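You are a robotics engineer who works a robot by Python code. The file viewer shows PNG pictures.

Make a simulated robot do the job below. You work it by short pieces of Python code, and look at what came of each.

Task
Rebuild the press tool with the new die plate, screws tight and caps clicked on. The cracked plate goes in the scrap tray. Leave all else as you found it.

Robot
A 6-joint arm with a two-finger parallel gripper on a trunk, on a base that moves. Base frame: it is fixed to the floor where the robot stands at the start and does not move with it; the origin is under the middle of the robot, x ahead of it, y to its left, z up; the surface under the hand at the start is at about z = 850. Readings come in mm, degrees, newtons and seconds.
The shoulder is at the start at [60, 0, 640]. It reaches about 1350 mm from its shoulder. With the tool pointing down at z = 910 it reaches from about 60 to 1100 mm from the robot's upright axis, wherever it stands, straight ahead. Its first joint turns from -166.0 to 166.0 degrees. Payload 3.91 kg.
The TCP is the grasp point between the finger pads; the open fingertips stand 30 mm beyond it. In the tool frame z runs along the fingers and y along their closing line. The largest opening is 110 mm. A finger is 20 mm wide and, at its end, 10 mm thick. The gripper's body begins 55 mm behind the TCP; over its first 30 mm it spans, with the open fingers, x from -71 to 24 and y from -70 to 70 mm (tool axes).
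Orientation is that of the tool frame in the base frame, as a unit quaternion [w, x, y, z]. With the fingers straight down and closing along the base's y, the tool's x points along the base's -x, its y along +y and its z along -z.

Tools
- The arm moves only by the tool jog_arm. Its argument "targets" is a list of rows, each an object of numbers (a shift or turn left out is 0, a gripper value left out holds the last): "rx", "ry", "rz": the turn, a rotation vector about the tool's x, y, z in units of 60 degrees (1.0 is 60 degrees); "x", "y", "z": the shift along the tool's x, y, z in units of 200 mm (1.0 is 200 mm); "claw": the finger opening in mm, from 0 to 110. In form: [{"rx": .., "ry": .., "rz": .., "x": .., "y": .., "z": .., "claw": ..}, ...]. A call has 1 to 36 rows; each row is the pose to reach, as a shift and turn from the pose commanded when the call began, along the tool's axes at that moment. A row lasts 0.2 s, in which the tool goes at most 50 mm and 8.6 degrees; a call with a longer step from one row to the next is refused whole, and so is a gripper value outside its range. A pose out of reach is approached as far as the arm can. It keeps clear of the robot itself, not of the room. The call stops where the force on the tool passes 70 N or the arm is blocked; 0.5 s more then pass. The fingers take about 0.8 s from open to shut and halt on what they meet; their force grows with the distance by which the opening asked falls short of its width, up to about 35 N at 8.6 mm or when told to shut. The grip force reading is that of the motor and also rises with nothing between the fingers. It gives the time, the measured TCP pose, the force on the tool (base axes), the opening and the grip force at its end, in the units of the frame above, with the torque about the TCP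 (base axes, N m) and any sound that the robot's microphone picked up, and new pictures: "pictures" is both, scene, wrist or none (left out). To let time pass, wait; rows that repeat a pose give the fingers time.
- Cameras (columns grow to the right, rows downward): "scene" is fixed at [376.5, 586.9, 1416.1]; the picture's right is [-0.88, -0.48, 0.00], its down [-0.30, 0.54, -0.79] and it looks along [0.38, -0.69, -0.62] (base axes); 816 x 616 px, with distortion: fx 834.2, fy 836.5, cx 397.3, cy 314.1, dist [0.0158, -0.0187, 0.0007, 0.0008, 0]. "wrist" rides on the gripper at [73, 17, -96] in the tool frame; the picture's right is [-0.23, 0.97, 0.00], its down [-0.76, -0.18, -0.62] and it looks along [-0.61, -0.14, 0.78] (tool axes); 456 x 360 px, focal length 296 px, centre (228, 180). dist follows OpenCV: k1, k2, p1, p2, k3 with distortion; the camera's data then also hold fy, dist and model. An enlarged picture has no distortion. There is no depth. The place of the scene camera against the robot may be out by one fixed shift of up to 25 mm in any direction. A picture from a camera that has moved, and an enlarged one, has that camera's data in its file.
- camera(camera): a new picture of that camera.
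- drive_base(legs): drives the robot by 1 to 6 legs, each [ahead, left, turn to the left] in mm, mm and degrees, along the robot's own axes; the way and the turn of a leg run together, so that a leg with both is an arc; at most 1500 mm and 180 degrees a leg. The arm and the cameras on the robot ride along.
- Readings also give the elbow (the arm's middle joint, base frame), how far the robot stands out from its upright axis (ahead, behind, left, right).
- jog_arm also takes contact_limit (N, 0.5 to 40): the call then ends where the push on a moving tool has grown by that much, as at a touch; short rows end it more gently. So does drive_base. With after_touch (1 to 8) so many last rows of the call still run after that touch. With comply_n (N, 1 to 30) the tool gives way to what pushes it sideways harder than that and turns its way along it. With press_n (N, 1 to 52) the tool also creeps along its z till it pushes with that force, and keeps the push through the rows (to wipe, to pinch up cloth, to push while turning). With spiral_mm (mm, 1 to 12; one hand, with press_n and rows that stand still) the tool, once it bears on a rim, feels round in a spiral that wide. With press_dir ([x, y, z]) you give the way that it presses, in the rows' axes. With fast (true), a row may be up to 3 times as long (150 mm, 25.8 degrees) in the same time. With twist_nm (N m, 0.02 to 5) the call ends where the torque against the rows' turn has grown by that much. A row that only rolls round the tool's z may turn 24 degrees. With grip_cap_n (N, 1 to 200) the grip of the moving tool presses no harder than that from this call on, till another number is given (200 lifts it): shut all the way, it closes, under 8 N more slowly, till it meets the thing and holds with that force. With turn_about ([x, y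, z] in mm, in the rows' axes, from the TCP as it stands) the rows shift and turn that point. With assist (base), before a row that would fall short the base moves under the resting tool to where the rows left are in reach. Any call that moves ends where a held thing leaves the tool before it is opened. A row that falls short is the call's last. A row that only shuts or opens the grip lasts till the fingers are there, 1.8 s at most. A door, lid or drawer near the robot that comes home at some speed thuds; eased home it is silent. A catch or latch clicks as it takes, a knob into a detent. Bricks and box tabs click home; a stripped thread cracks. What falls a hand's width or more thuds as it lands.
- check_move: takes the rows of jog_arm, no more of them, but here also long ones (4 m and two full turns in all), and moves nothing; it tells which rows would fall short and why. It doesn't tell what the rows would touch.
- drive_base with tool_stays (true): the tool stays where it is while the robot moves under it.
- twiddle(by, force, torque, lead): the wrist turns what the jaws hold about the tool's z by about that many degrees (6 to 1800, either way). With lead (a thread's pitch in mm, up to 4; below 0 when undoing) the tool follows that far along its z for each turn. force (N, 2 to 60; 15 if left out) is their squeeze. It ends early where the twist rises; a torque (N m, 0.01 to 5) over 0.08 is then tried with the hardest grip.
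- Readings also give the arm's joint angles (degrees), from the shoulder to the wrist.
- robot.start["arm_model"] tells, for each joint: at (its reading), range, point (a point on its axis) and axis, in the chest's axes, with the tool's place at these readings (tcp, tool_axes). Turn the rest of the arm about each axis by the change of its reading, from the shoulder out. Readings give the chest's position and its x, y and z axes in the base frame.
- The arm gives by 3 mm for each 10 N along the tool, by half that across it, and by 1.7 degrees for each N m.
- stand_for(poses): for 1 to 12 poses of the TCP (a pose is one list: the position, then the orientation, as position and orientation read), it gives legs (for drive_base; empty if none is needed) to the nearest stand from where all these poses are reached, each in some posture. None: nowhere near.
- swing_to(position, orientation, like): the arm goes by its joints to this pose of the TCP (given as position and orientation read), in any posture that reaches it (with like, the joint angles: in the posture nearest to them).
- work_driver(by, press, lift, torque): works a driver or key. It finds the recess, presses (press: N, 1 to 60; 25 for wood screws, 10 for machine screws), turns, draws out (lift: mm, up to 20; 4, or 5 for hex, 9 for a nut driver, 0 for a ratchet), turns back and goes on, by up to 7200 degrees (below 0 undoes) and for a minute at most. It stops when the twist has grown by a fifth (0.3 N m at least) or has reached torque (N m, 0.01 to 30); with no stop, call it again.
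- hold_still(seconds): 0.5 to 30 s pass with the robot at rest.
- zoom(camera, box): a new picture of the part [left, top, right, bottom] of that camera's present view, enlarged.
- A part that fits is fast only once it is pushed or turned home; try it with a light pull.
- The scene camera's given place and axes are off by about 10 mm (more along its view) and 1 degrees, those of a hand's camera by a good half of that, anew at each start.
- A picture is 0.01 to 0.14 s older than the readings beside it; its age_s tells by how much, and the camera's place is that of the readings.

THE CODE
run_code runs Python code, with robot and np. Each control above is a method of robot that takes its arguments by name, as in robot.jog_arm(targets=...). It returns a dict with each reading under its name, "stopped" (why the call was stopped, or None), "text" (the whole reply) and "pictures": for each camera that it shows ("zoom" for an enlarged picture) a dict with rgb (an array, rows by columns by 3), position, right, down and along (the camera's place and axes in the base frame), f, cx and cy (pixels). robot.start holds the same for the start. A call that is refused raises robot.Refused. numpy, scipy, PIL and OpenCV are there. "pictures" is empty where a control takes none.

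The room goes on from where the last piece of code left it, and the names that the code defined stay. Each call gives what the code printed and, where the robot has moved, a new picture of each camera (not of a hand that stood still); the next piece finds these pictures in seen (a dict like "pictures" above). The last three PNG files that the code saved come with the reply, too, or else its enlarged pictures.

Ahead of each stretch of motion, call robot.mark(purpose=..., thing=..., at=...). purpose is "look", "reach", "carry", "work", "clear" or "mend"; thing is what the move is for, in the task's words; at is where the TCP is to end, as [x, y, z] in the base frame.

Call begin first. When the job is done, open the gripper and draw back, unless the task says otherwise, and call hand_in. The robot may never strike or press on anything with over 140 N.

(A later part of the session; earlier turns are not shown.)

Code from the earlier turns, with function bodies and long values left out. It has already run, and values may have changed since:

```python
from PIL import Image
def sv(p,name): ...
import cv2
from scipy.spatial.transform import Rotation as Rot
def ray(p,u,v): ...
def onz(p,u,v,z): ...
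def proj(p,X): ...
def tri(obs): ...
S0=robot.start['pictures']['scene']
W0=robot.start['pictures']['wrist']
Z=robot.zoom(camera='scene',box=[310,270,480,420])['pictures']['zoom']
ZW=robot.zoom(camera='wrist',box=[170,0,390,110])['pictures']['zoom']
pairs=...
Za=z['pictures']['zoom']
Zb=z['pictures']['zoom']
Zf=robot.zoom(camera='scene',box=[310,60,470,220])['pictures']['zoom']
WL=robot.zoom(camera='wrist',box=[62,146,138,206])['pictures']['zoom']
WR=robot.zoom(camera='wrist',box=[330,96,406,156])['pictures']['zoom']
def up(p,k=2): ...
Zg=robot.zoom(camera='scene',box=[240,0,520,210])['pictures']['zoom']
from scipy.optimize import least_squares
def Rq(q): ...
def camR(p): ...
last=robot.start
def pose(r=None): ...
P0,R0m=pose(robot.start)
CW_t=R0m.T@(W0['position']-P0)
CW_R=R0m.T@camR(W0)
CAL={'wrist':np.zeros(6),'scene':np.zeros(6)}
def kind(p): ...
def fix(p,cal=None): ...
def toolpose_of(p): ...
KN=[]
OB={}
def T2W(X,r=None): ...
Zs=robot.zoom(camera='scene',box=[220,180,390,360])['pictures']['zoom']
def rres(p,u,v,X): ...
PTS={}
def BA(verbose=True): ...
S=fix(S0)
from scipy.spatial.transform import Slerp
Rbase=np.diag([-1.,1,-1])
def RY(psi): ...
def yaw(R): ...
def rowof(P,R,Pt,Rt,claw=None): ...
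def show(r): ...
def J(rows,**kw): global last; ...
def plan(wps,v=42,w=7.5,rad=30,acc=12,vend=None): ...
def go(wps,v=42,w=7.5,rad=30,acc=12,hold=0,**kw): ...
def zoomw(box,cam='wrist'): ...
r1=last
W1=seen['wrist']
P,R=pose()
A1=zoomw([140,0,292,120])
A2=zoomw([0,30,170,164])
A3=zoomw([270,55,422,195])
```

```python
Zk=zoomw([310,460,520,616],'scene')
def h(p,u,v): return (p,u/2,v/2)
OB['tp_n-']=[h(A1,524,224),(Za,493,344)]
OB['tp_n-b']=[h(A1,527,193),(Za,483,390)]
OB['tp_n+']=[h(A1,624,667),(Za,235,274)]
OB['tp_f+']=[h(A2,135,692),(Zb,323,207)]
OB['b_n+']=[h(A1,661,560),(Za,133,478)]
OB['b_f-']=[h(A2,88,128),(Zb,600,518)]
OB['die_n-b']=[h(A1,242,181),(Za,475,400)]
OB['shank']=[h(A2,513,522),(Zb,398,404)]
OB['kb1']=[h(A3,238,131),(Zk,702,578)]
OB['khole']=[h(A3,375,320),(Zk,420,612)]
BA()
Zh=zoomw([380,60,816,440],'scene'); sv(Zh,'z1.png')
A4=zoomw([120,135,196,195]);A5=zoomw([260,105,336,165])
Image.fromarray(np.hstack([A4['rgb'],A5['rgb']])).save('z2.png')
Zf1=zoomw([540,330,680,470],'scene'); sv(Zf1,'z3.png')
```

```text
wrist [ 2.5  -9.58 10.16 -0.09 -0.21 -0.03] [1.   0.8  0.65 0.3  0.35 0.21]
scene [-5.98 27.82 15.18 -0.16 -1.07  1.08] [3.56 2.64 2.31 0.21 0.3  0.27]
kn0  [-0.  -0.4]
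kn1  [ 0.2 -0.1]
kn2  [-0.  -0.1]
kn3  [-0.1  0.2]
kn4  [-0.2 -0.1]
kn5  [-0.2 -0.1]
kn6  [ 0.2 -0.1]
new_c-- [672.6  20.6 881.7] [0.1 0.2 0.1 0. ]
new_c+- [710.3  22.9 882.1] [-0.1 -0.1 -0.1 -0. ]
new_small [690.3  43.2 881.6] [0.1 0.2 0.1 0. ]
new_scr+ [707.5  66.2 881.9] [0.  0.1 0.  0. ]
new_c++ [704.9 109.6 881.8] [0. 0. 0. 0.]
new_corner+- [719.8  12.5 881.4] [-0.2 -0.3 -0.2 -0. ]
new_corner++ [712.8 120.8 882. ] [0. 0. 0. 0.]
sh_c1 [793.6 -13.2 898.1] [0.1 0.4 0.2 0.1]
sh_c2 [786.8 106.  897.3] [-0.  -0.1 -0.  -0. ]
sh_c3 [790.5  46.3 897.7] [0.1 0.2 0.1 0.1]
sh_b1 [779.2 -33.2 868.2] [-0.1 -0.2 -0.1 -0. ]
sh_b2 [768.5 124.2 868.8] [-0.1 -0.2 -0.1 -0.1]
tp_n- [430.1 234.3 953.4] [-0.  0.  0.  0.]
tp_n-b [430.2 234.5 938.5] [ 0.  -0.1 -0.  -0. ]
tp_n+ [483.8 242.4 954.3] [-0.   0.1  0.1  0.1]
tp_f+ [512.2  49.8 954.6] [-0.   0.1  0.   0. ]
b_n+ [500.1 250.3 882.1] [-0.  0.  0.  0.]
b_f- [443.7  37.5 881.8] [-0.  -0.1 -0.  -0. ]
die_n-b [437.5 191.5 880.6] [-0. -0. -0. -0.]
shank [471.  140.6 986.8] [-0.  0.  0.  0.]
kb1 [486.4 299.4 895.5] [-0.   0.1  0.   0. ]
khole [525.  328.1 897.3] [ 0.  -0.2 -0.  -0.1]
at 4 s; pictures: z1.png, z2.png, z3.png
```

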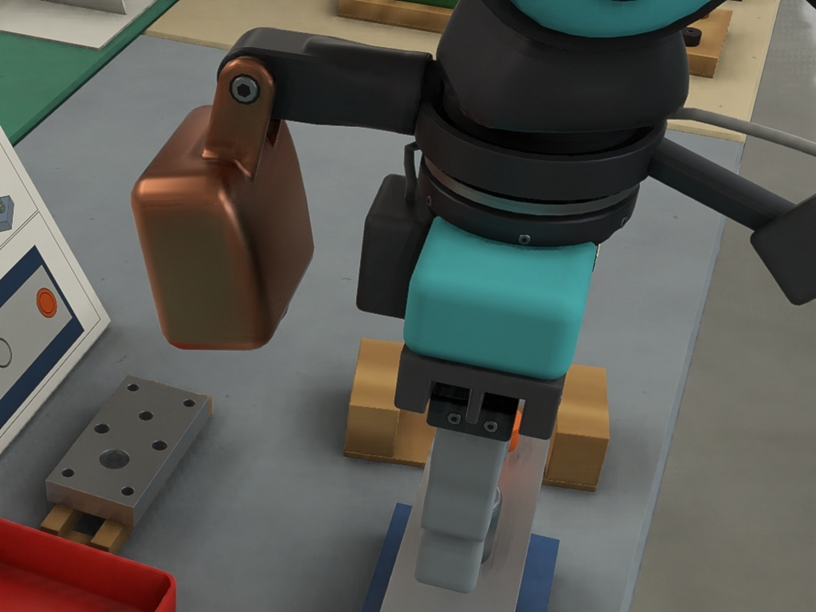

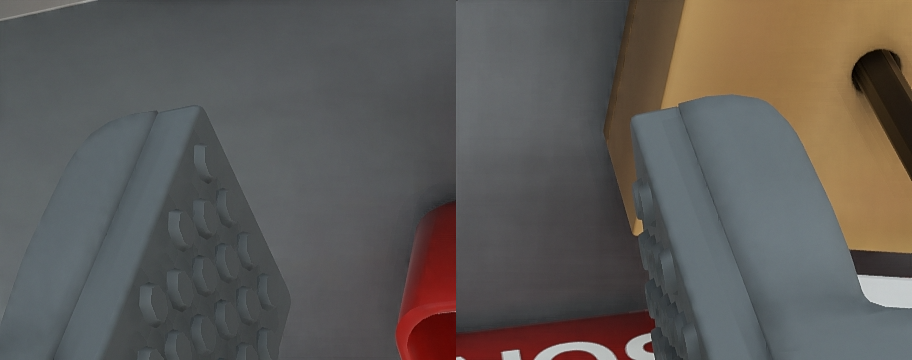

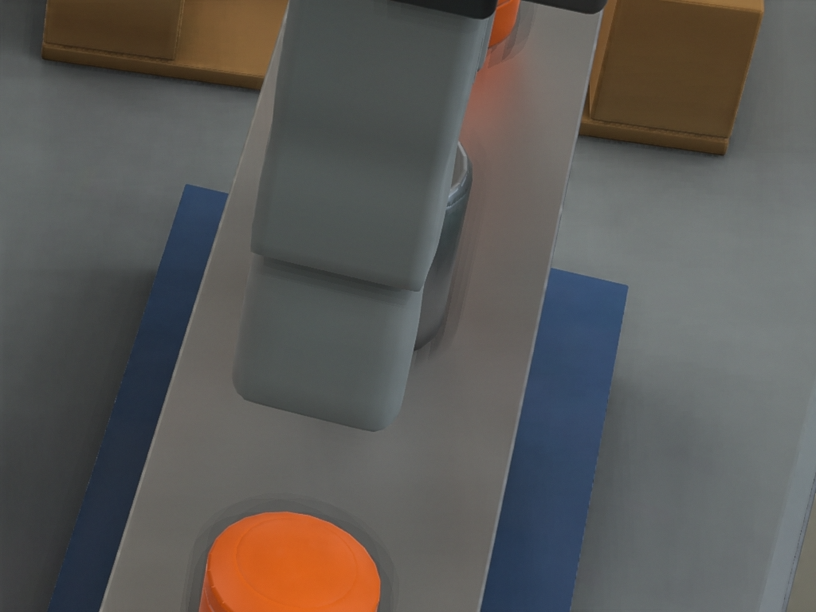

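```python
for p,u,v,X in [(A4,197,104,(10,-29.65,30)),(A4,292,300,(-10,-29.65,30)),(A5,632-456,115,(10,29.65,30))]:
    KN.append((p,u,v,T2W(X,r1),0.5))
OB['capN']=[h(A1,412,560),(Za,388,177)]
BA(False); print(PTS['capN'])
def vert(p,u,v,X):
    o,d=ray(fix(p),u,v); t=((X[:2]-o[:2])@d[:2])/(d[:2]@d[:2]); Y=o+t*d; return Y
print('base bottom',vert(Za,127,540,PTS['b_n+']))
def circ(c,r,n=48): 
    a=np.linspace(0,2*np.pi,n); return np.c_[c[0]+r*np.cos(a),c[1]+r*np.sin(a),np.full(n,c[2])]
def draw(p,curves,name=None,k=2,col=(0,255,0)):
    im=np.ascontiguousarray(up(p,k)); q=fix(p)
    for c in curves:
        pts=np.array([proj(q,X) for X in c])*k
        cv2.polylines(im,[np.round(pts*16).astype(np.int32)],False,col,1,cv2.LINE_AA,4)
    if name: Image.fromarray(im).save(name)
    return im
ax=(PTS['tp_n+']-PTS['tp_f+']); ax[2]=0; Ltp=np.linalg.norm(ax); ax/=Ltp; ay=np.array([ax[1],-ax[0],0])
print(Ltp,np.degrees(np.arctan2(ax[1],ax[0])), (PTS['tp_n+']-PTS['tp_n-'])@ay)
ctr=(PTS['tp_n-']+PTS['tp_f+'])/2; print(ctr,PTS['shank'])
cN=PTS['capN']; cF=2*ctr-cN; cF[2]=cN[2]; print(cN,cF,np.linalg.norm(cN-cF))
cur=[]
for c in (cN,cF):
    cur+=[circ([c[0],c[1],cN[2]-2],13),circ([c[0],c[1],954],13)]
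cur+=[circ([*ctr[:2],954],12.5),circ([*ctr[:2],985],12.5)]
draw(A1,cur,'z1.png');draw(Za,cur,'z2.png',1);draw(A2,cur,'z3.png')
# hand outline: intersect with plane tool y=const
def tool_y(p,u,v,y,r):
    P,R=pose(r);o,d=ray(fix(p),u,v);o=R.T@(o-P);d=R.T@d;return o+d*(y-o[1])/d[1]
def tool_tri(obs):
    A=np.zeros((3,3));b=np.zeros(3)
    for p,u,v,r in obs:
        P,R=pose(r);o,d=ray(fix(p),u,v);o=R.T@(o-P);d=R.T@d;M=np.eye(3)-np.outer(d,d);A+=M;b+=M@o
    return np.linalg.solve(A,b)
print('copper',tool_tri([(Zg,97,238,robot.start),(Zh,172,347,r1)]),tool_tri([(Zg,175,240,robot.start),(Zh,262,347,r1)]),tool_tri([(Zg,45,42,robot.start),(Zh,136,190,r1)]))
print('rail',tool_tri([(Zg,420,308,robot.start),(Zh,550,438,r1)]),tool_tri([(Zg,276,208,robot.start),(Zh,403,345,r1)]))
print('motor',[tool_y(Zh,358,308,y,r1) for y in (0,15,30)])
print('cam',tool_tri([(Zg,655,151,robot.start),(Zh,795,304,r1)]))
```

```text
wrist [ 2.31 -9.61 10.65 -0.13 -0.1  -0.03] [0.9  0.75 0.61 0.3  0.33 0.2 ]
scene [-4.88 29.4  16.06 -0.04 -1.17  1.16] [3.5  2.58 2.25 0.21 0.29 0.27]
[460.1 219.2 973.3]
base bottom [500.5 250.8 858.3]
193.61744824539775 98.38946338137751 54.1423031210835
[471.3 142.8 954.1] [471.2 141.1 986.7]
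[460.1 219.2 973.3] [482.5  66.3 973.3] 154.50228883659364
copper [-94.   38.3 -46.6] [-64.7  38.9 -52.5] [-105.6   35.8 -100.5]
rail [ 25.3  57.7 -55.5] [-19.  55. -75.]
motor [array([-42.7,   0. , -47.7]), array([-39.9,  15. , -57.9]), array([-37.1,  30. , -68.1])]
cam [ 79.2  30.5 -95.7]
at 4 s; pictures: z1.png, z2.png, z3.png
```

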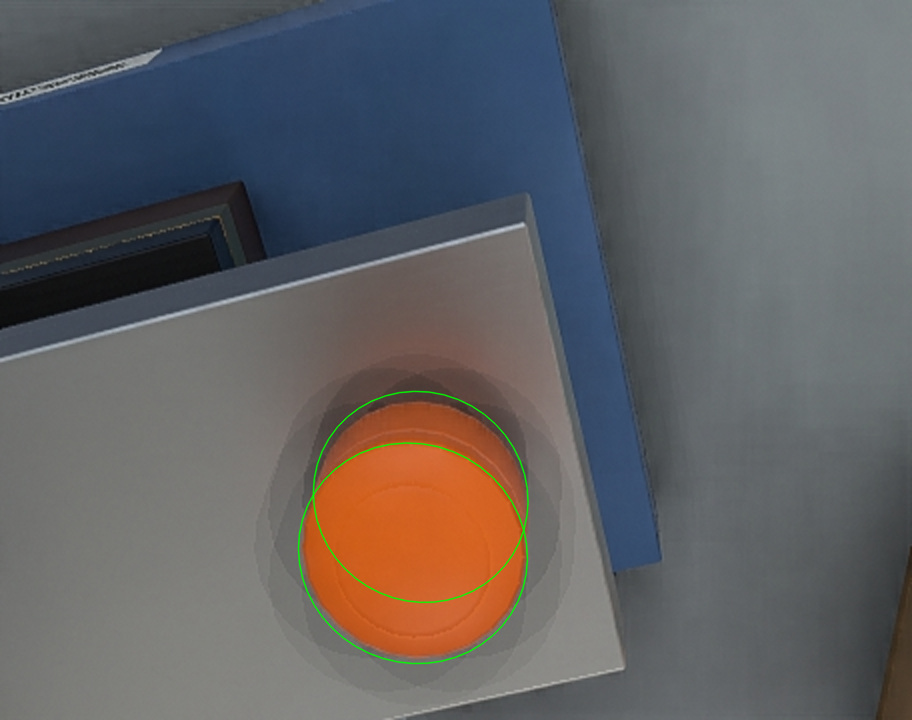

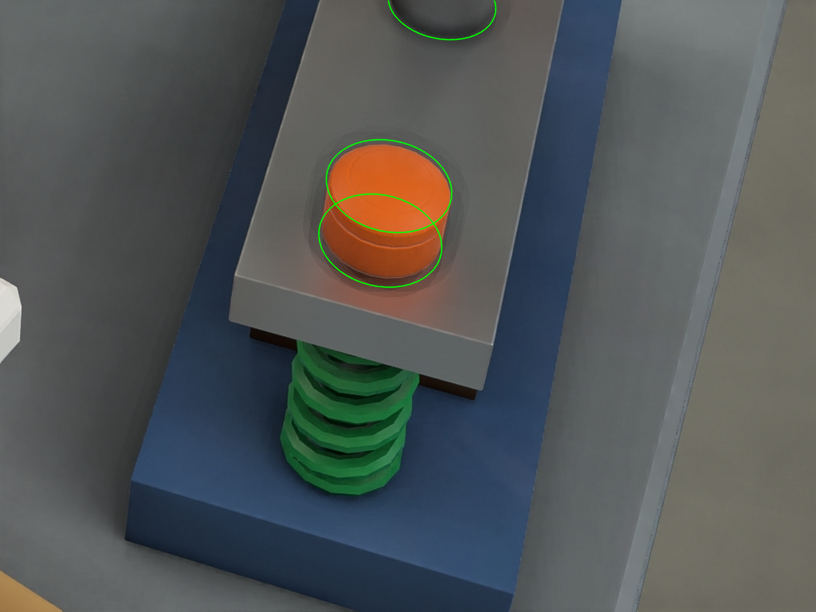

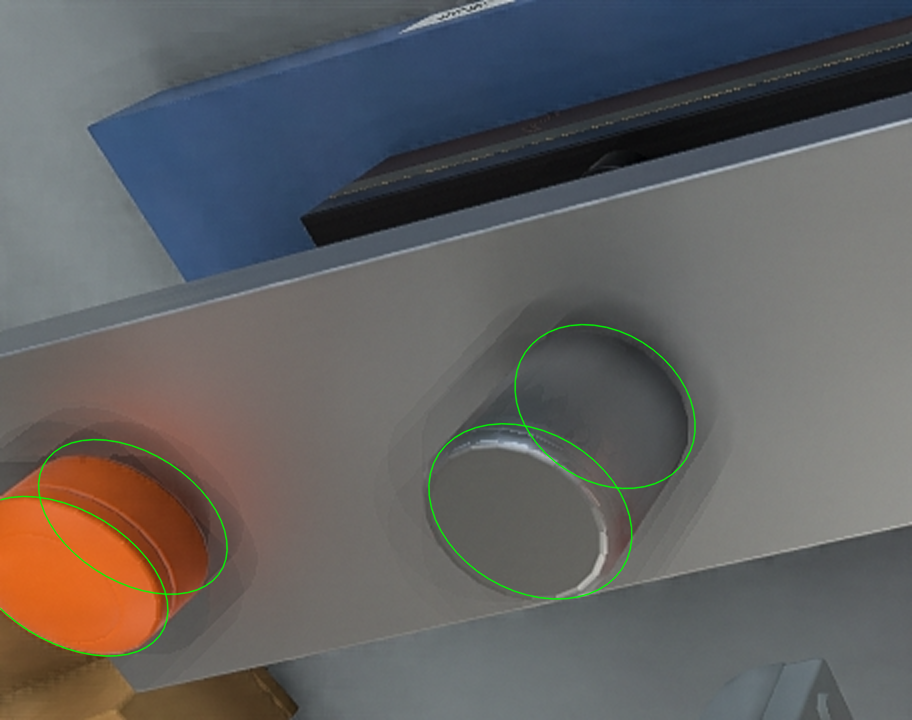

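```python
PSI=8.4
robot.mark(purpose='reach',thing='near cap',at=[460.2,219.2,988])
go([((460.2,219.2,1025),PSI,45),((460.2,219.2,988),PSI,45,15)],rad=15)
J([dict(claw=0)])
gN=pose()[0].copy()
A6=zoomw([170,90,322,210]); Image.fromarray(up(A6)).save('z1.png')
sv(zoomw([520,400,660,540],'scene'),'z2.png')
```

```text
t 5.7 P [458.  218.2 989.7] yaw 8.1 tilt [ 0.1 -0.1] F [-0.7, 0.1, 0.9] T [-0.01, -0.01, 0.0] open 45.5 grip 0.1 stop None
    joints allow a turn about the tool's z of: [150.0, -190.0]
t 6.2 P [458.1 217.9 989.7] yaw 8.1 tilt [0. 0.] F [0.4, -0.9, -0.2] T [0.13, 0.05, -0.04] open 25.1 grip 34.9 stop None
    mean force: [-0.23, -0.38, 0.14] | joints allow a turn about the tool's z of: [150.0, -190.0]
at 6 s; pictures: scene, wrist, z1.png, z2.png
```

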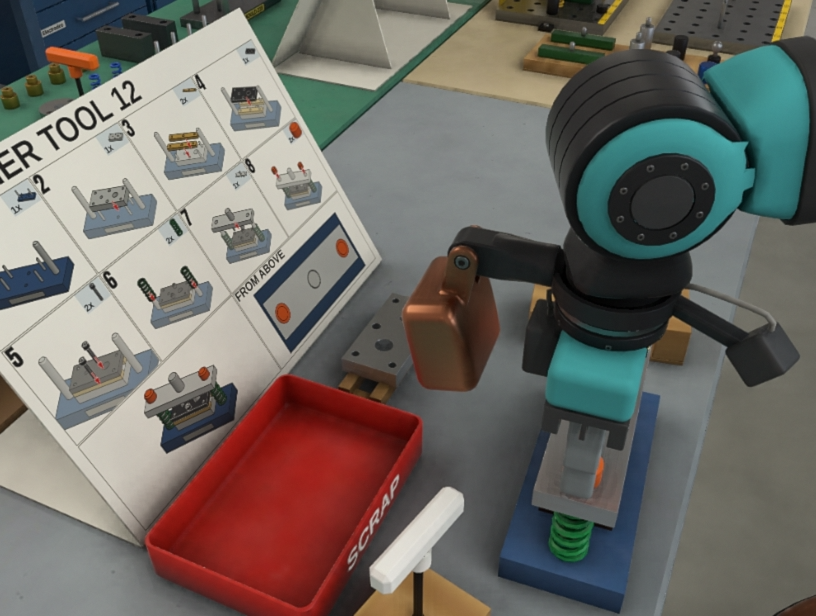

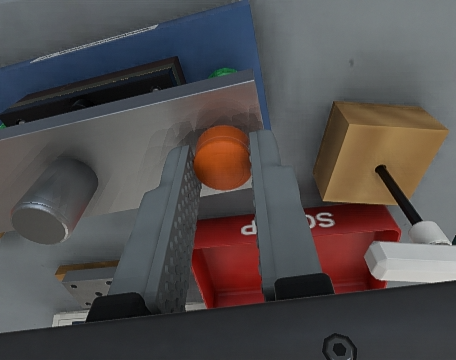

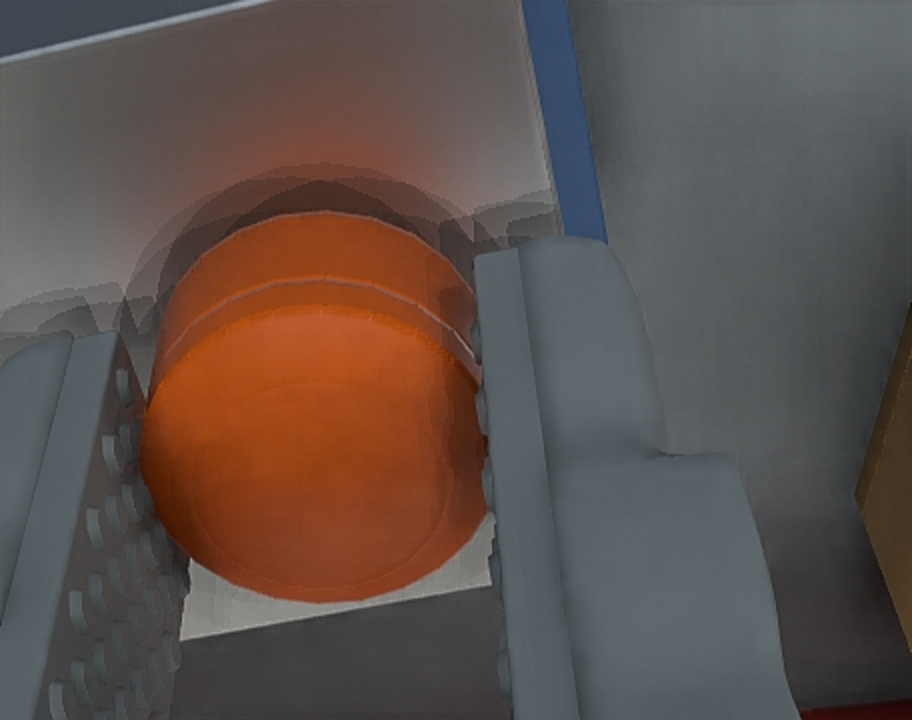

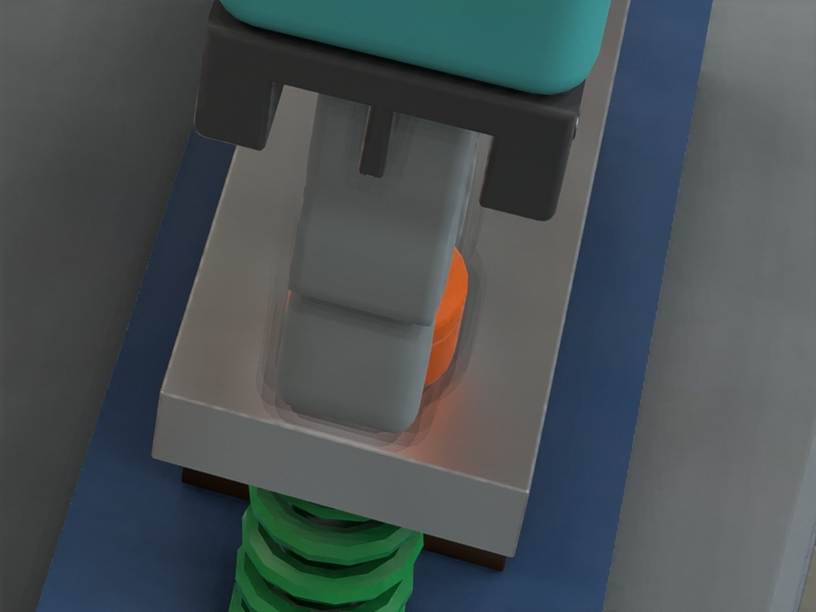

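```python
r2=last; W2=seen['wrist']
P,R=pose(); print(R.T@(W2['position']-P))
B1=zoomw([160,0,312,120]); B2=zoomw([304,90,456,210])
robot.mark(purpose='work',thing='near cap',at=list(gN+[0,0,30]))
J([dict(z=-d/200) for d in (1.5,4,7,11,16,23,30)])
draw(A6,[circ([cN[0],cN[1],971],12.5),circ([cN[0],cN[1],956.5],12.5)],'z1.png')
Image.fromarray(up(B1)).save('z2.png');Image.fromarray(up(B2)).save('z3.png')
```

```text
[ 71.1  16.6 -94.2]
t 8.1 P [ 458.8  218.3 1017.1] yaw 8.1 tilt [ 0.  -0.1] F [-0.6, -0.2, 0.7] T [0.0, 0.01, -0.03] open 25.1 grip 34.9 stop None
    joints allow a turn about the tool's z of: [150.0, -190.0] | heard: pop
at 8 s; pictures: scene, wrist, z1.png, z2.png, z3.png
```

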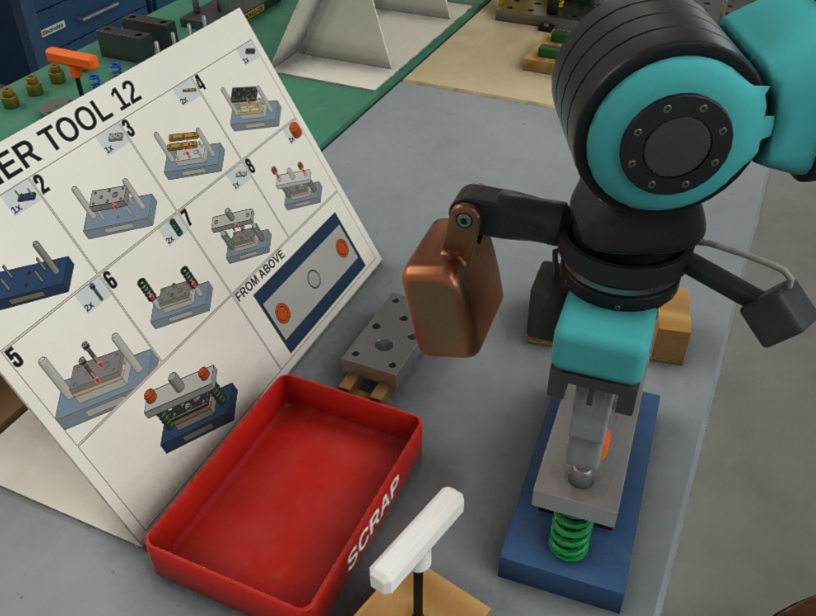

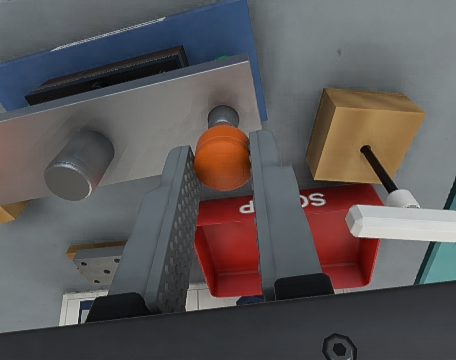

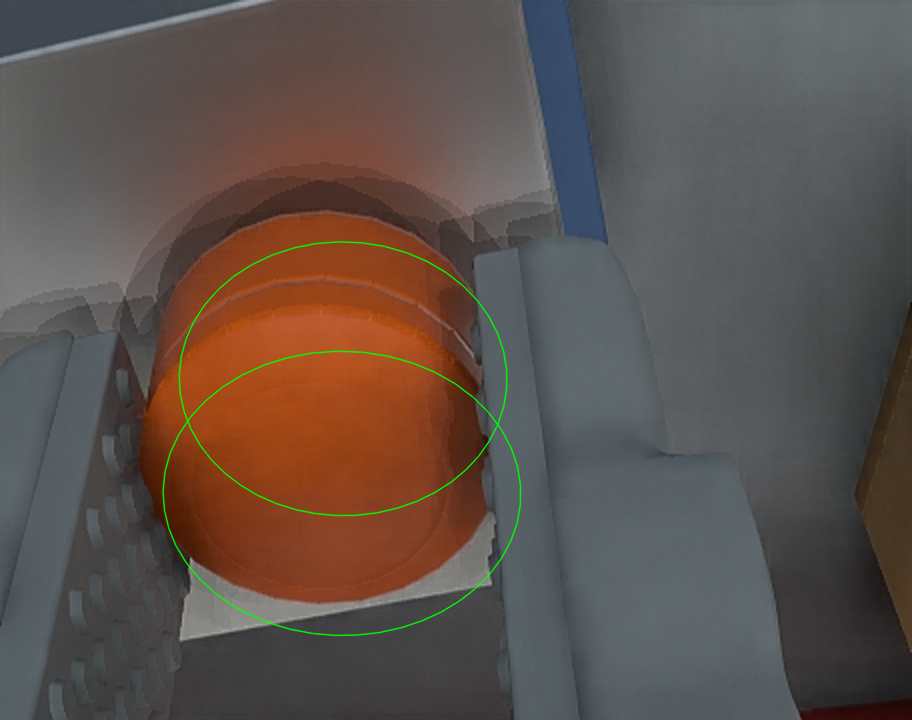

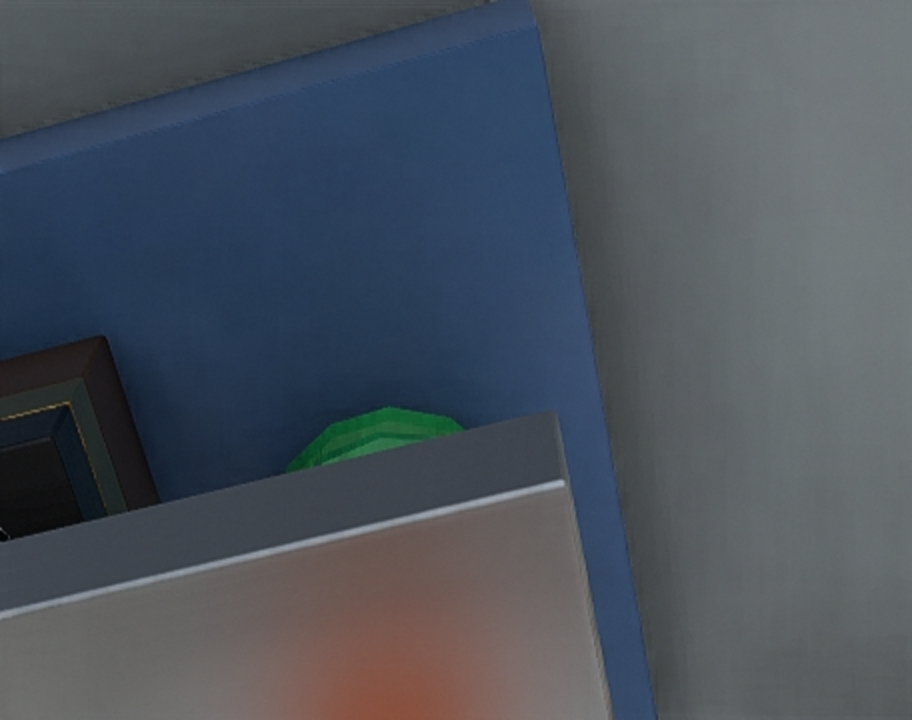

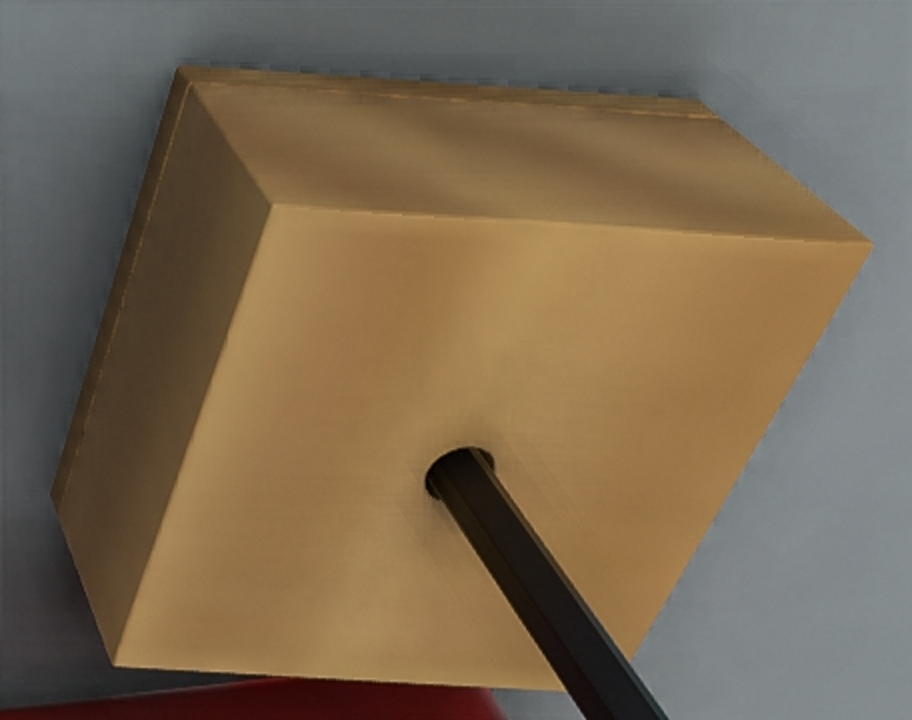

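```python
r3=last; W3=seen['wrist']
for p in (W2,A6,B1,B2): print(np.round(p['position'],2).tolist(),np.round(p['along'],4).tolist())
print(r2['position'],r2['orientation'])
for p in (W1,A1,A2,A5): print(np.round(p['position'],2).tolist(),np.round(p['along'],4).tolist())
P,R=pose(); print(R.T@(W3['position']-P))
c=robot.camera(camera='wrist'); print(c.keys(), c['pictures']['wrist']['position'],W3['position'], c.get('position'), r3['position'])
C1=zoomw([170,40,284,130]); Image.fromarray(up(C1)).save('z1.png')
C2=zoomw([540,420,630,510],'scene'); sv(C2,'z2.png')
C3=zoomw([0,40,200,198]); Image.fromarray(up(C3)).save('z3.png')
```

```text
[385.4, 224.3, 1083.9] [0.6219, -0.0559, -0.7811]
[385.4, 224.3, 1083.9] [0.6219, -0.0559, -0.7811]
[385.4, 224.3, 1083.9] [0.6219, -0.0559, -0.7811]
[385.4, 224.3, 1083.9] [0.6219, -0.0559, -0.7811]
[458.1, 217.9, 989.7] [0.0, -0.071, 0.997, 0.0]
[381.7, 237.6, 1179.9] [0.624, -0.0555, -0.7794]
[381.7, 237.6, 1179.9] [0.624, -0.0555, -0.7794]
[381.7, 237.6, 1179.9] [0.624, -0.0555, -0.7794]
[381.7, 237.6, 1179.9] [0.624, -0.0555, -0.7794]
[ 72.2  17.6 -95.8]
dict_keys(['stopped', 'text', 'taken', 'pictures']) [ 384.8  225.7 1112.9] [ 384.8  225.7 1112.9] None [458.8, 218.3, 1017.1]
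at 8 s; pictures: z1.png, z2.png, z3.png
```

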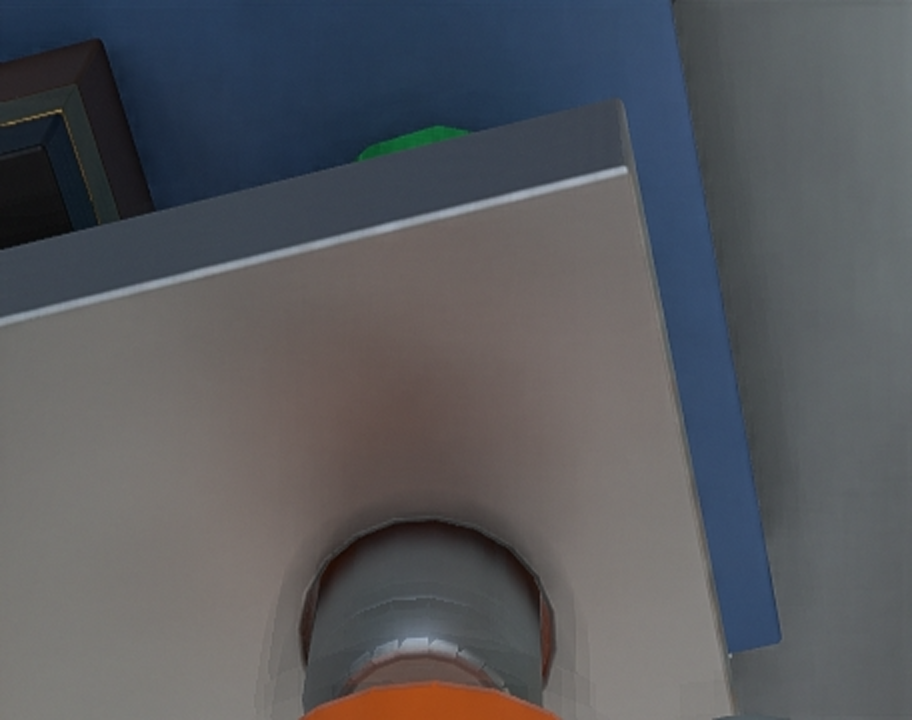

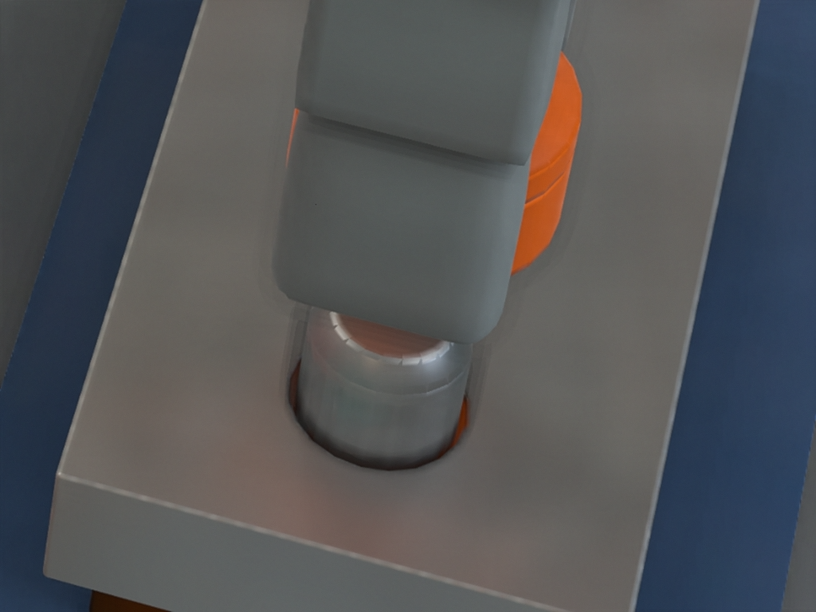

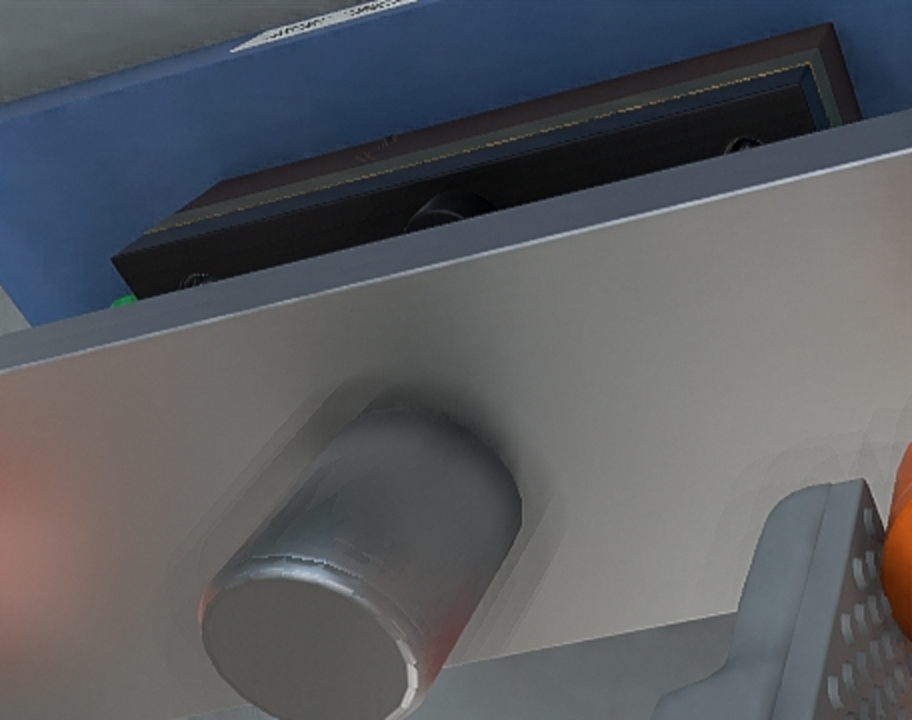

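```python
CT=np.array([72.6,16.9,-95.4]); CR=np.array([[-0.23,0.97,0],[-0.76,-0.18,-0.62],[-0.61,-0.14,0.78]]).T
Ms=[pose(r)[1].T@camR(w) for r,w in ((robot.start,W0),(r1,W1),(r2,W2),(r3,W3))]
CR=Rot.from_matrix(Ms).mean().as_matrix()
ST={}  # station key -> best tool pose
def key(p): return tuple(np.round(p['position'],1))
def station(p,r,cmd=None):
    P,R=pose(r); Rc=camR(p)@CR.T; Rs=[R,Rc]+([cmd[1]] if cmd is not None else [])
    Rm=Rot.from_matrix(Rs).mean().as_matrix(); Pc=np.array(p['position'])-Rc@CT
    Pm=(P+Pc)/2 if cmd is None else (P+Pc+2*cmd[0])/4
    ST[key(p)]=[Pm,Rm,np.zeros(6)]; return Pm,Rm,Pc
for r,w in ((robot.start,W0),(r1,W1),(r2,W2),(r3,W3)): print(r['position'],station(w,r)[::2])
def stpose(k,d=None):
    P,R,d0=ST[k]; d=d0 if d is None else d
    return P+d[:3],Rot.from_rotvec(np.radians(d[3:])).as_matrix()@R
def fix(p,cal=None,ds=None):
    cal=cal or CAL; q=dict(p); kd=kind(p); c=cal[kd]
    if kd=='scene': Pc,R=np.array(p['position'],float),camR(p)
    else:
        k=key(p); P,Rt=stpose(k,None if ds is None else ds.get(k)); Pc=P+Rt@CT; R=Rt@CR
    q['position']=Pc+R@c[:3]; q['right'],q['down'],q['along']=(R@Rot.from_rotvec(np.radians(c[3:])).as_matrix()).T
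    return q
# known points now in tool frame with their station
KN=[(p,u,v,np.array(X,float),key(w)) for p,u,v,X,w in [(WL,490/2,200/2,(10,-55,30),W0),(WL,716/2,575/2,(-10,-55,30),W0),(WR,255/2,187/2,(10,55,30),W0),(WR,246/2,665/2,(-10,55,30),W0),
   (Zf,501,304,(-10,-55,30),W0),(Zf,574,320,(10,-55,30),W0),(Zf,345,528,(10,55,30),W0),(A4,197,104,(10,-29.65,30),W1),(A4,292,300,(-10,-29.65,30),W1),(A5,632-456,115,(10,29.65,30),W1)]]
SAMEZ=[]; LINK=[]
def BA(verbose=True):
    names=[n for n in OB if len(OB[n])>1]
    ks=sorted({key(p) for n in names for p,u,v in OB[n] if kind(p)=='wrist'}|{k[4] for k in KN}); nk=len(ks)
    x0=[CAL['wrist'],CAL['scene']]+[ST[k][2] for k in ks]
    for n in names: x0.append(PTS[n] if n in PTS else tri([(fix(p),u,v) for p,u,v in OB[n]])[0])
    x0=np.concatenate(x0); o0=12+6*nk
    loc={}
    def lray(p,u,v):
        kk=(id(p),u,v)
        if kk not in loc:
            o,d=ray(p,u,v); loc[kk]=camR(p).T@d
        return loc[kk]
    def res(x,det=False):
        cal={'wrist':x[:6],'scene':x[6:12]}; r=[x[:3]/[6,6,8],x[3:6]/0.6,x[6:9]/18,x[9:12]/1.0]
        ds={k:x[12+6*i:18+6*i] for i,k in enumerate(ks)}
        for k in ks: r.append(ds[k]/[.5,.5,.5,.06,.06,.06])
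        cache={}; out={}
        def E(p,u,v,X):
            k=key(p)
            if k not in cache:
                q=fix(p,cal,ds); cache[k]=(q['position'],np.array([q['right'],q['down'],q['along']]))
            o,Rt=cache[k]; w=Rt@(X-o); d=lray(p,u,v); e=w-d*(w@d); return e[:2],np.linalg.norm(w)
        for i,(p,u,v,X,k) in enumerate(KN):
            P,R=stpose(k,ds[k]); e,d=E(p,u,v,P+R@X); r.append(e/0.5); out['kn%d'%i]=e
        XX={}
        for i,n in enumerate(names):
            X=x[o0+3*i:o0+3+3*i]; out[n]=[]; XX[n]=X
            for p,u,v in OB[n]:
                e,d=E(p,u,v,X); r.append(e/np.hypot(0.15,d*0.7/p['f'])); out[n].append(e)
        for g in SAMEZ:
            zz=np.array([XX[n][2] for n in g if n in XX]); r.append((zz-zz.mean())/0.2)
        for a,b in LINK: r.append((XX[a]-XX[b])[:2]/0.2)
        return out if det else np.concatenate(r)
    s=least_squares(res,x0,loss='soft_l1',f_scale=2,max_nfev=25)
    CAL['wrist']=s.x[:6];CAL['scene']=s.x[6:12]
    for i,k in enumerate(ks): ST[k][2]=s.x[12+6*i:18+6*i]
    sd=np.sqrt(np.diag(np.linalg.inv(s.jac.T@s.jac)))
    for i,n in enumerate(names): PTS[n]=s.x[o0+3*i:o0+3+3*i]
    with np.printoptions(precision=2,suppress=True):
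        print('wrist',s.x[:6],sd[:6]);print('scene',s.x[6:12],sd[6:12])
        if verbose:
            for k in ks: print(ST[k][0],ST[k][2])
    if verbose:
        for k,v in res(s.x,True).items(): print(k,PTS.get(k,''),np.array(v).ravel())
def add(n,*o): OB.setdefault(n,[]).extend(o)
add('tp_n-',h(B1,563,483),h(C1,625,170)); add('tp_n-b',h(B1,556,412),h(C1,623,100)); add('die_n-b',h(B1,105,336),h(C1,100,38))
add('b_n-',h(B1,538,27),(Za,514,592)); add('b_n+',h(C1,780,641)); add('shank',h(C3,308,653))
add('kb1',h(B2,272,204)); add('khole',h(B2,460,473),); OB['khole']=[o for o in OB['khole'] if o[0] is not Zk]
add('kb2',h(B2,872,242),h(A3,611,156)); add('kb1b',h(B2,179,68),h(A3,204,65)); add('kb3',h(B2,114,665),(Zk,466,425)); add('kb3b',h(B2,51,495),h(A3,140,370))
add('str_f-',h(C3,110,259),h(A2,301,217))
SAMEZ=[['tp_n-','tp_n+','tp_f+'],['b_n-','b_n+','b_f-','die_n-b'],['kb1','kb2','kb3','khole'],['new_c--','new_c+-','new_small','new_scr+','new_c++','new_corner++'],['kb1b','kb3b']]
LINK=[('tp_n-','tp_n-b')]
import time; t0=time.time(); BA(); print(time.time()-t0)
```

```text
[708.9, 18.3, 1058.4] (array([ 709. ,   18.1, 1058. ]), array([ 709.2,   17.8, 1057.6]))
[456.6, 231.3, 1085.2] (array([ 456.4,  231.2, 1085. ]), array([ 456.3,  231. , 1084.7]))
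[458.1, 217.9, 989.7] (array([458.9, 217.8, 989.1]), array([459.7, 217.7, 988.5]))
[458.8, 218.3, 1017.1] (array([ 458.9,  218.8, 1017.3]), array([ 459. ,  219.2, 1017.5]))
wrist [ 2.77 -8.84 11.29  0.3  -0.38 -0.1 ] [0.61 0.56 0.58 0.21 0.21 0.15]
scene [-6.84 27.   13.08 -0.3  -0.98  0.95] [2.52 1.83 1.91 0.15 0.2  0.16]
[ 456.43  231.15 1084.97] [-0.73 -0.81 -0.17 -0.02  0.01 -0.02]
[ 458.9   218.77 1017.28] [ 0.23  0.23  0.97 -0.01 -0.02  0.  ]
[458.9  217.78 989.12] [ 1.04  0.42 -0.09  0.02  0.05  0.01]
[ 709.03   18.06 1058.01] [-0.05  0.35 -0.07  0.01 -0.03 -0.  ]
kn0  [-0.3 -0.5]
kn1  [-0.1 -0.1]
kn2  [-0.2 -0.3]
kn3  [-0.3  0.1]
kn4  [-0.4 -0.3]
kn5  [-0.4 -0.2]
kn6  [ 0.1 -0.2]
kn7  [ 0.5 -0.6]
kn8  [ 0.4 -0. ]
kn9  [-0.7 -0.2]
new_c-- [672.   20.8 880.8] [0.1 0.1 0.  0. ]
new_c+- [709.9  23.  880.9] [-0.2 -0.1 -0.1  0.1]
new_small [689.7  43.5 880.8] [ 0.2  0.1  0.1 -0. ]
new_scr+ [707.   66.4 880.8] [0. 0. 0. 0.]
new_c++ [704.4 110.  880.8] [ 0. -0. -0. -0.]
new_corner+- [719.3  12.7 880.3] [-0.2 -0.4 -0.2 -0. ]
new_corner++ [712.4 121.1 880.8] [-0. -0. -0. -0.]
sh_c1 [793.4 -13.2 896.8] [0.2 0.5 0.2 0.1]
sh_c2 [786.7 106.2 895.8] [ 0.  0.  0. -0.]
sh_c3 [790.2  46.4 896.3] [0.1 0.3 0.1 0.1]
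sh_b1 [778.8 -33.2 866.8] [-0.  -0.1 -0.  -0. ]
sh_b2 [768.2 124.5 867.3] [-0.  -0.1 -0.1 -0. ]
tp_n- [429.3 233.2 951.7] [ 0.  -0.2 -0.  -0.1  0.   0.2  0.2 -0.1]
tp_n-b [429.4 233.4 936.6] [ 0.1 -0.2 -0.1 -0.1 -0.1  0.1 -0.1 -0.1]
tp_n+ [483.5 241.1 951.9] [-0.1  0.  -0.   0.1]
tp_f+ [512.2  46.8 951.8] [-0.1 -0.  -0.1  0. ]
b_n+ [499.7 248.8 878. ] [-0.2 -0.1 -0.1  0.3 -0.1  0.1]
b_f- [442.9  33.5 877.9] [-0. -0. -0.  0.]
die_n-b [436.4 190.  877.9] [ 0.1 -0.1  0.  -0.  -0.  -0.   0.   0.1]
shank [470.6 139.2 985.2] [ 0.  -0.2 -0.   0.1 -0.1  0.2]
kb1 [486.  298.4 891.7] [-0.3 -0.1  0.   0.3 -0.1  0.2]
khole [525.7 327.8 891.6] [-0.1 -0.4  0.1  0.3]
capN [459.4 217.8 971.9] [-0.   0.5  0.3  0.2]
b_n- [412.8 236.1 877.8] [ 0.2  0.1  0.2 -0.2]
kb2 [496.5 366.5 891.6] [ 0.1  0.1 -0.2 -0.1]
kb1b [488.9 300.4 847.7] [-0.1 -0.2  0.1  0.2]
kb3 [537.1 286.8 891.5] [  0.4 -12.6  -0.2  -2.7]
kb3b [558.1 289.6 847.7] [-0.2 -0.3  0.3  0.4]
str_f- [452.8  81.6 907.4] [ 0.1 -0.  -0.1  0. ]
3.8141140937805176
at 8 s; pictures: none, as the robot has not moved
```

```python
del OB['kb3']; PTS.pop('kb3'); BA(False)
CMD=[np.array([459.5,218.3,1018.2]),RY(8.2)]
def pose(r=None):
    if r is None: return CMD[0].copy(),CMD[1].copy()
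    return np.array(r['position'],float),Rq(r['orientation'])
LOG=[]
def after(r,trust):
    """register the wrist station, and nudge the tracked command toward the readings"""
    global last,WP
    last=r; WP=(r.get('pictures') or {}).get('wrist') or robot.camera(camera='wrist')['pictures']['wrist']
    F=np.array(r['ft_force']); Pm,Rm,Pc=station(WP,r)
    if not trust: CMD[0],CMD[1]=Pm.copy(),Rm.copy()
    else:
        e=Pm-CMD[0]; er=Rot.from_matrix(Rm@CMD[1].T).as_rotvec()
        print('    meas-cmd',e,np.round(np.degrees(er),2).tolist())
        if np.linalg.norm(F)<3 and np.linalg.norm(e)<3:
            CMD[0]=CMD[0]+0.3*e; CMD[1]=Rot.from_rotvec(0.3*er).as_matrix()@CMD[1]
            ST[key(WP)]=[CMD[0].copy(),CMD[1].copy(),np.zeros(6)]
    LOG.append((r,WP))
def J(rows,**kw):
    r=robot.jog_arm(targets=rows,**kw); show(r)
    w=rows[-1]; P,R=pose()
    CMD[0]=P+R@np.array([w.get(k,0) for k in 'xyz'])*200
    CMD[1]=R@Rot.from_rotvec(np.radians([60*w.get(k,0) for k in ('rx','ry','rz')])).as_matrix()
    after(r, r['stopped'] is None and not any(k in kw for k in ('press_n','comply_n')))
    return r
def touch(dz,lim=4,step=2.5,**kw):
    P,R=pose(); n=int(np.ceil(dz/step))
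    return J([rowof(P,R,P-[0,0,dz*(i+1)/n],R) for i in range(n)],contact_limit=lim,**kw)
S=fix(S0)
print('tray',[onz(S,u,v,885) for u,v in ((422,416),(330,600),(286,374),(147,540))])
robot.mark(purpose='carry',thing='near cap',at=[572,205,885])
go([((572,205,1018),PSI),((572,205,894),PSI)],rad=45)
touch(16,4,2)
```

```text
wrist [ 3.51 -8.59 11.17  0.44 -0.73 -0.07] [0.61 0.55 0.58 0.2  0.21 0.15]
scene [-11.28  27.53  11.28  -0.3   -0.63   0.79] [2.59 1.83 1.88 0.15 0.2  0.15]
tray [array([610.1, 157.4, 885. ]), array([585.9, 340.6, 885. ]), array([741.7, 167.3, 885. ]), array([729.9, 361.6, 885. ])]
t 10.3 P [571.8 206.2 892.7] yaw 8.6 tilt [-0.2 -0.1] F [0.3, 0.2, -0.3] T [0.0, -0.03, -0.02] open 25.1 grip 35.2 stop None
    joints allow a turn about the tool's z of: [160.0, -180.0]
    meas-cmd [-0.6  0.9 -1.6] [-0.09, 0.25, 0.19]
t 12.3 P [571.  206.6 885.7] yaw 8.6 tilt [-0.2 -0.1] F [0.0, -0.3, 1.6] T [-0.04, -0.02, 0.02] open 25.1 grip 34.9 stop stopped in row 7: the force on the tool changed by as much as was asked; the commanded pose now lies on the row's line, as far along as the tool got
    joints allow a turn about the tool's z of: [160.0, -180.0] | stopped in row 7: the force on the tool changed by as much as was asked; the commanded pose now lies on the row's line, as far along as the tool got
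at 12 s; pictures: scene, wrist
```

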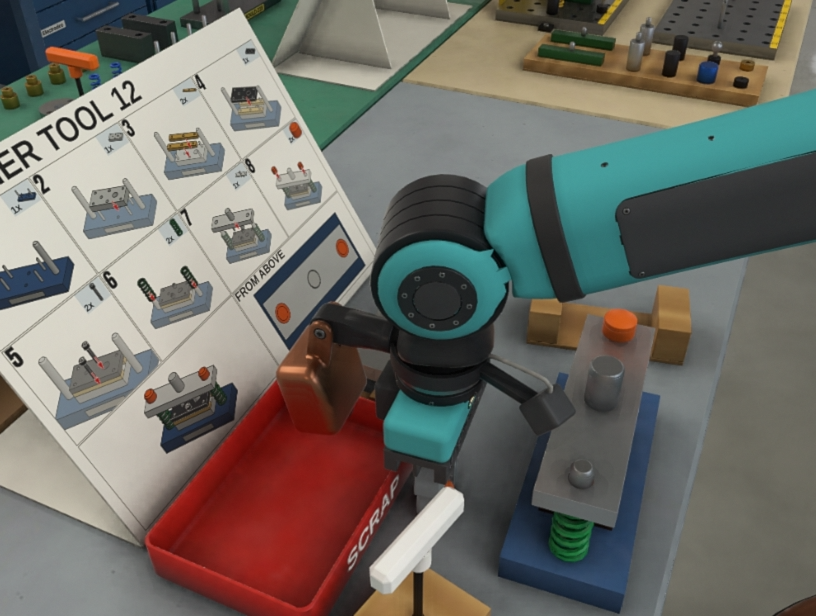

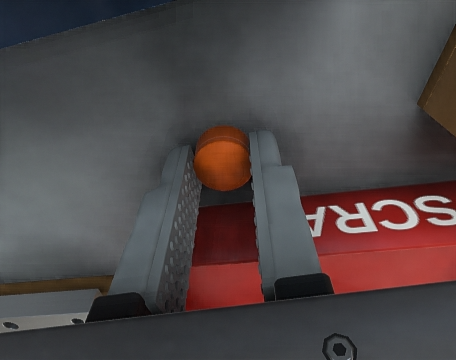

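```python
CMD[0]=np.array([571.6,205.7,885.6]); CMD[1]=RY(8.5)
capN_park=CMD[0].copy(); capN_on=np.array([459.7,218.1,988.6])
def J(rows,**kw):
    P,R=pose()
    r=robot.jog_arm(targets=rows,**kw)
    r['text']='\n'.join(l for l in r['text'].split('\n') if not l.startswith('stopped in row')); show(r)
    def rp(w): return P+R@np.array([w.get(k,0) for k in 'xyz'])*200, R@Rot.from_rotvec(np.radians([60*w.get(k,0) for k in ('rx','ry','rz')])).as_matrix()
    CMD[0],CMD[1]=rp(rows[-1])
    free=r['stopped'] is None and not any(k in kw for k in ('press_n','comply_n'))
    after(r,free)
    if r['stopped'] and "row's line" in r['stopped'] and 'after_touch' not in kw:
        pts=[(P,R)]+[rp(w) for w in rows]; best=None
        for (a,Ra),(b,Rb) in zip(pts[:-1],pts[1:]):
            d=b-a; t=np.clip((CMD[0]-a)@d/max(d@d,1e-9),0,1); q=a+t*d; e=np.linalg.norm(q-CMD[0])
            if best is None or e<best[0]: best=(e,q,Ra)
        CMD[0],CMD[1]=best[1].copy(),best[2].copy()
    print('    cmd',CMD[0],'yaw %.1f'%yaw(CMD[1]))
    return r
ctr=(PTS['tp_n-']+PTS['tp_f+'])/2; print(ctr,PTS['shank'],PTS['capN'],PTS['tp_n+']-PTS['tp_f+'])
robot.mark(purpose='clear',thing='near cap',at=[571.6,205.7,960])
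J([dict(claw=42)])
robot.mark(purpose='reach',thing='far cap',at=[482,61,988.5])
go([((571.6,205.7,1040),PSI),((482,61,1050),PSI,45),((482,61,1015),PSI)],rad=50)
D1=zoomw([160,60,312,180]); 
cF=np.array([482,61,972.])
draw(D1,[circ([482,61,970],12.5),circ([482,61,954.5],12.5)],'z1.png')
D2=zoomw([0,60,190,210]); Image.fromarray(up(D2)).save('z2.png')
D3=zoomw([290,0,456,131]); Image.fromarray(up(D3)).save('z3.png')
```

```text
[470.8 138.8 950.1] [470.7 138.  983.8] [459.6 217.5 970.3] [-28.4 196.2   0. ]
t 12.8 P [571.  206.8 885.3] yaw 8.6 tilt [-0.2 -0.2] F [0.5, -0.4, -0.3] T [0.0, 0.01, -0.02] open 41.8 grip 0.1 stop None
    mean force: [-0.15, -0.17, 0.53] | joints allow a turn about the tool's z of: [160.0, -180.0]
    meas-cmd [-0.4  0.8 -0.9] [-0.2, 0.23, 0.12]
    cmd [571.5 205.9 885.3] yaw 8.5
t 15.7 P [ 481.5   59.8 1013. ] yaw 8.1 tilt [-0.2 -0.1] F [0.2, 0.4, 0.6] T [0.0, 0.0, -0.02] open 44.6 grip 0.1 stop None
    joints allow a turn about the tool's z of: [170.0, -170.0]
    meas-cmd [-1.1 -1.5 -2.5] [-0.11, 0.25, -0.26]
    cmd [ 482.   61. 1015.] yaw 8.4
at 16 s; pictures: scene, wrist, z1.png, z2.png, z3.png
```

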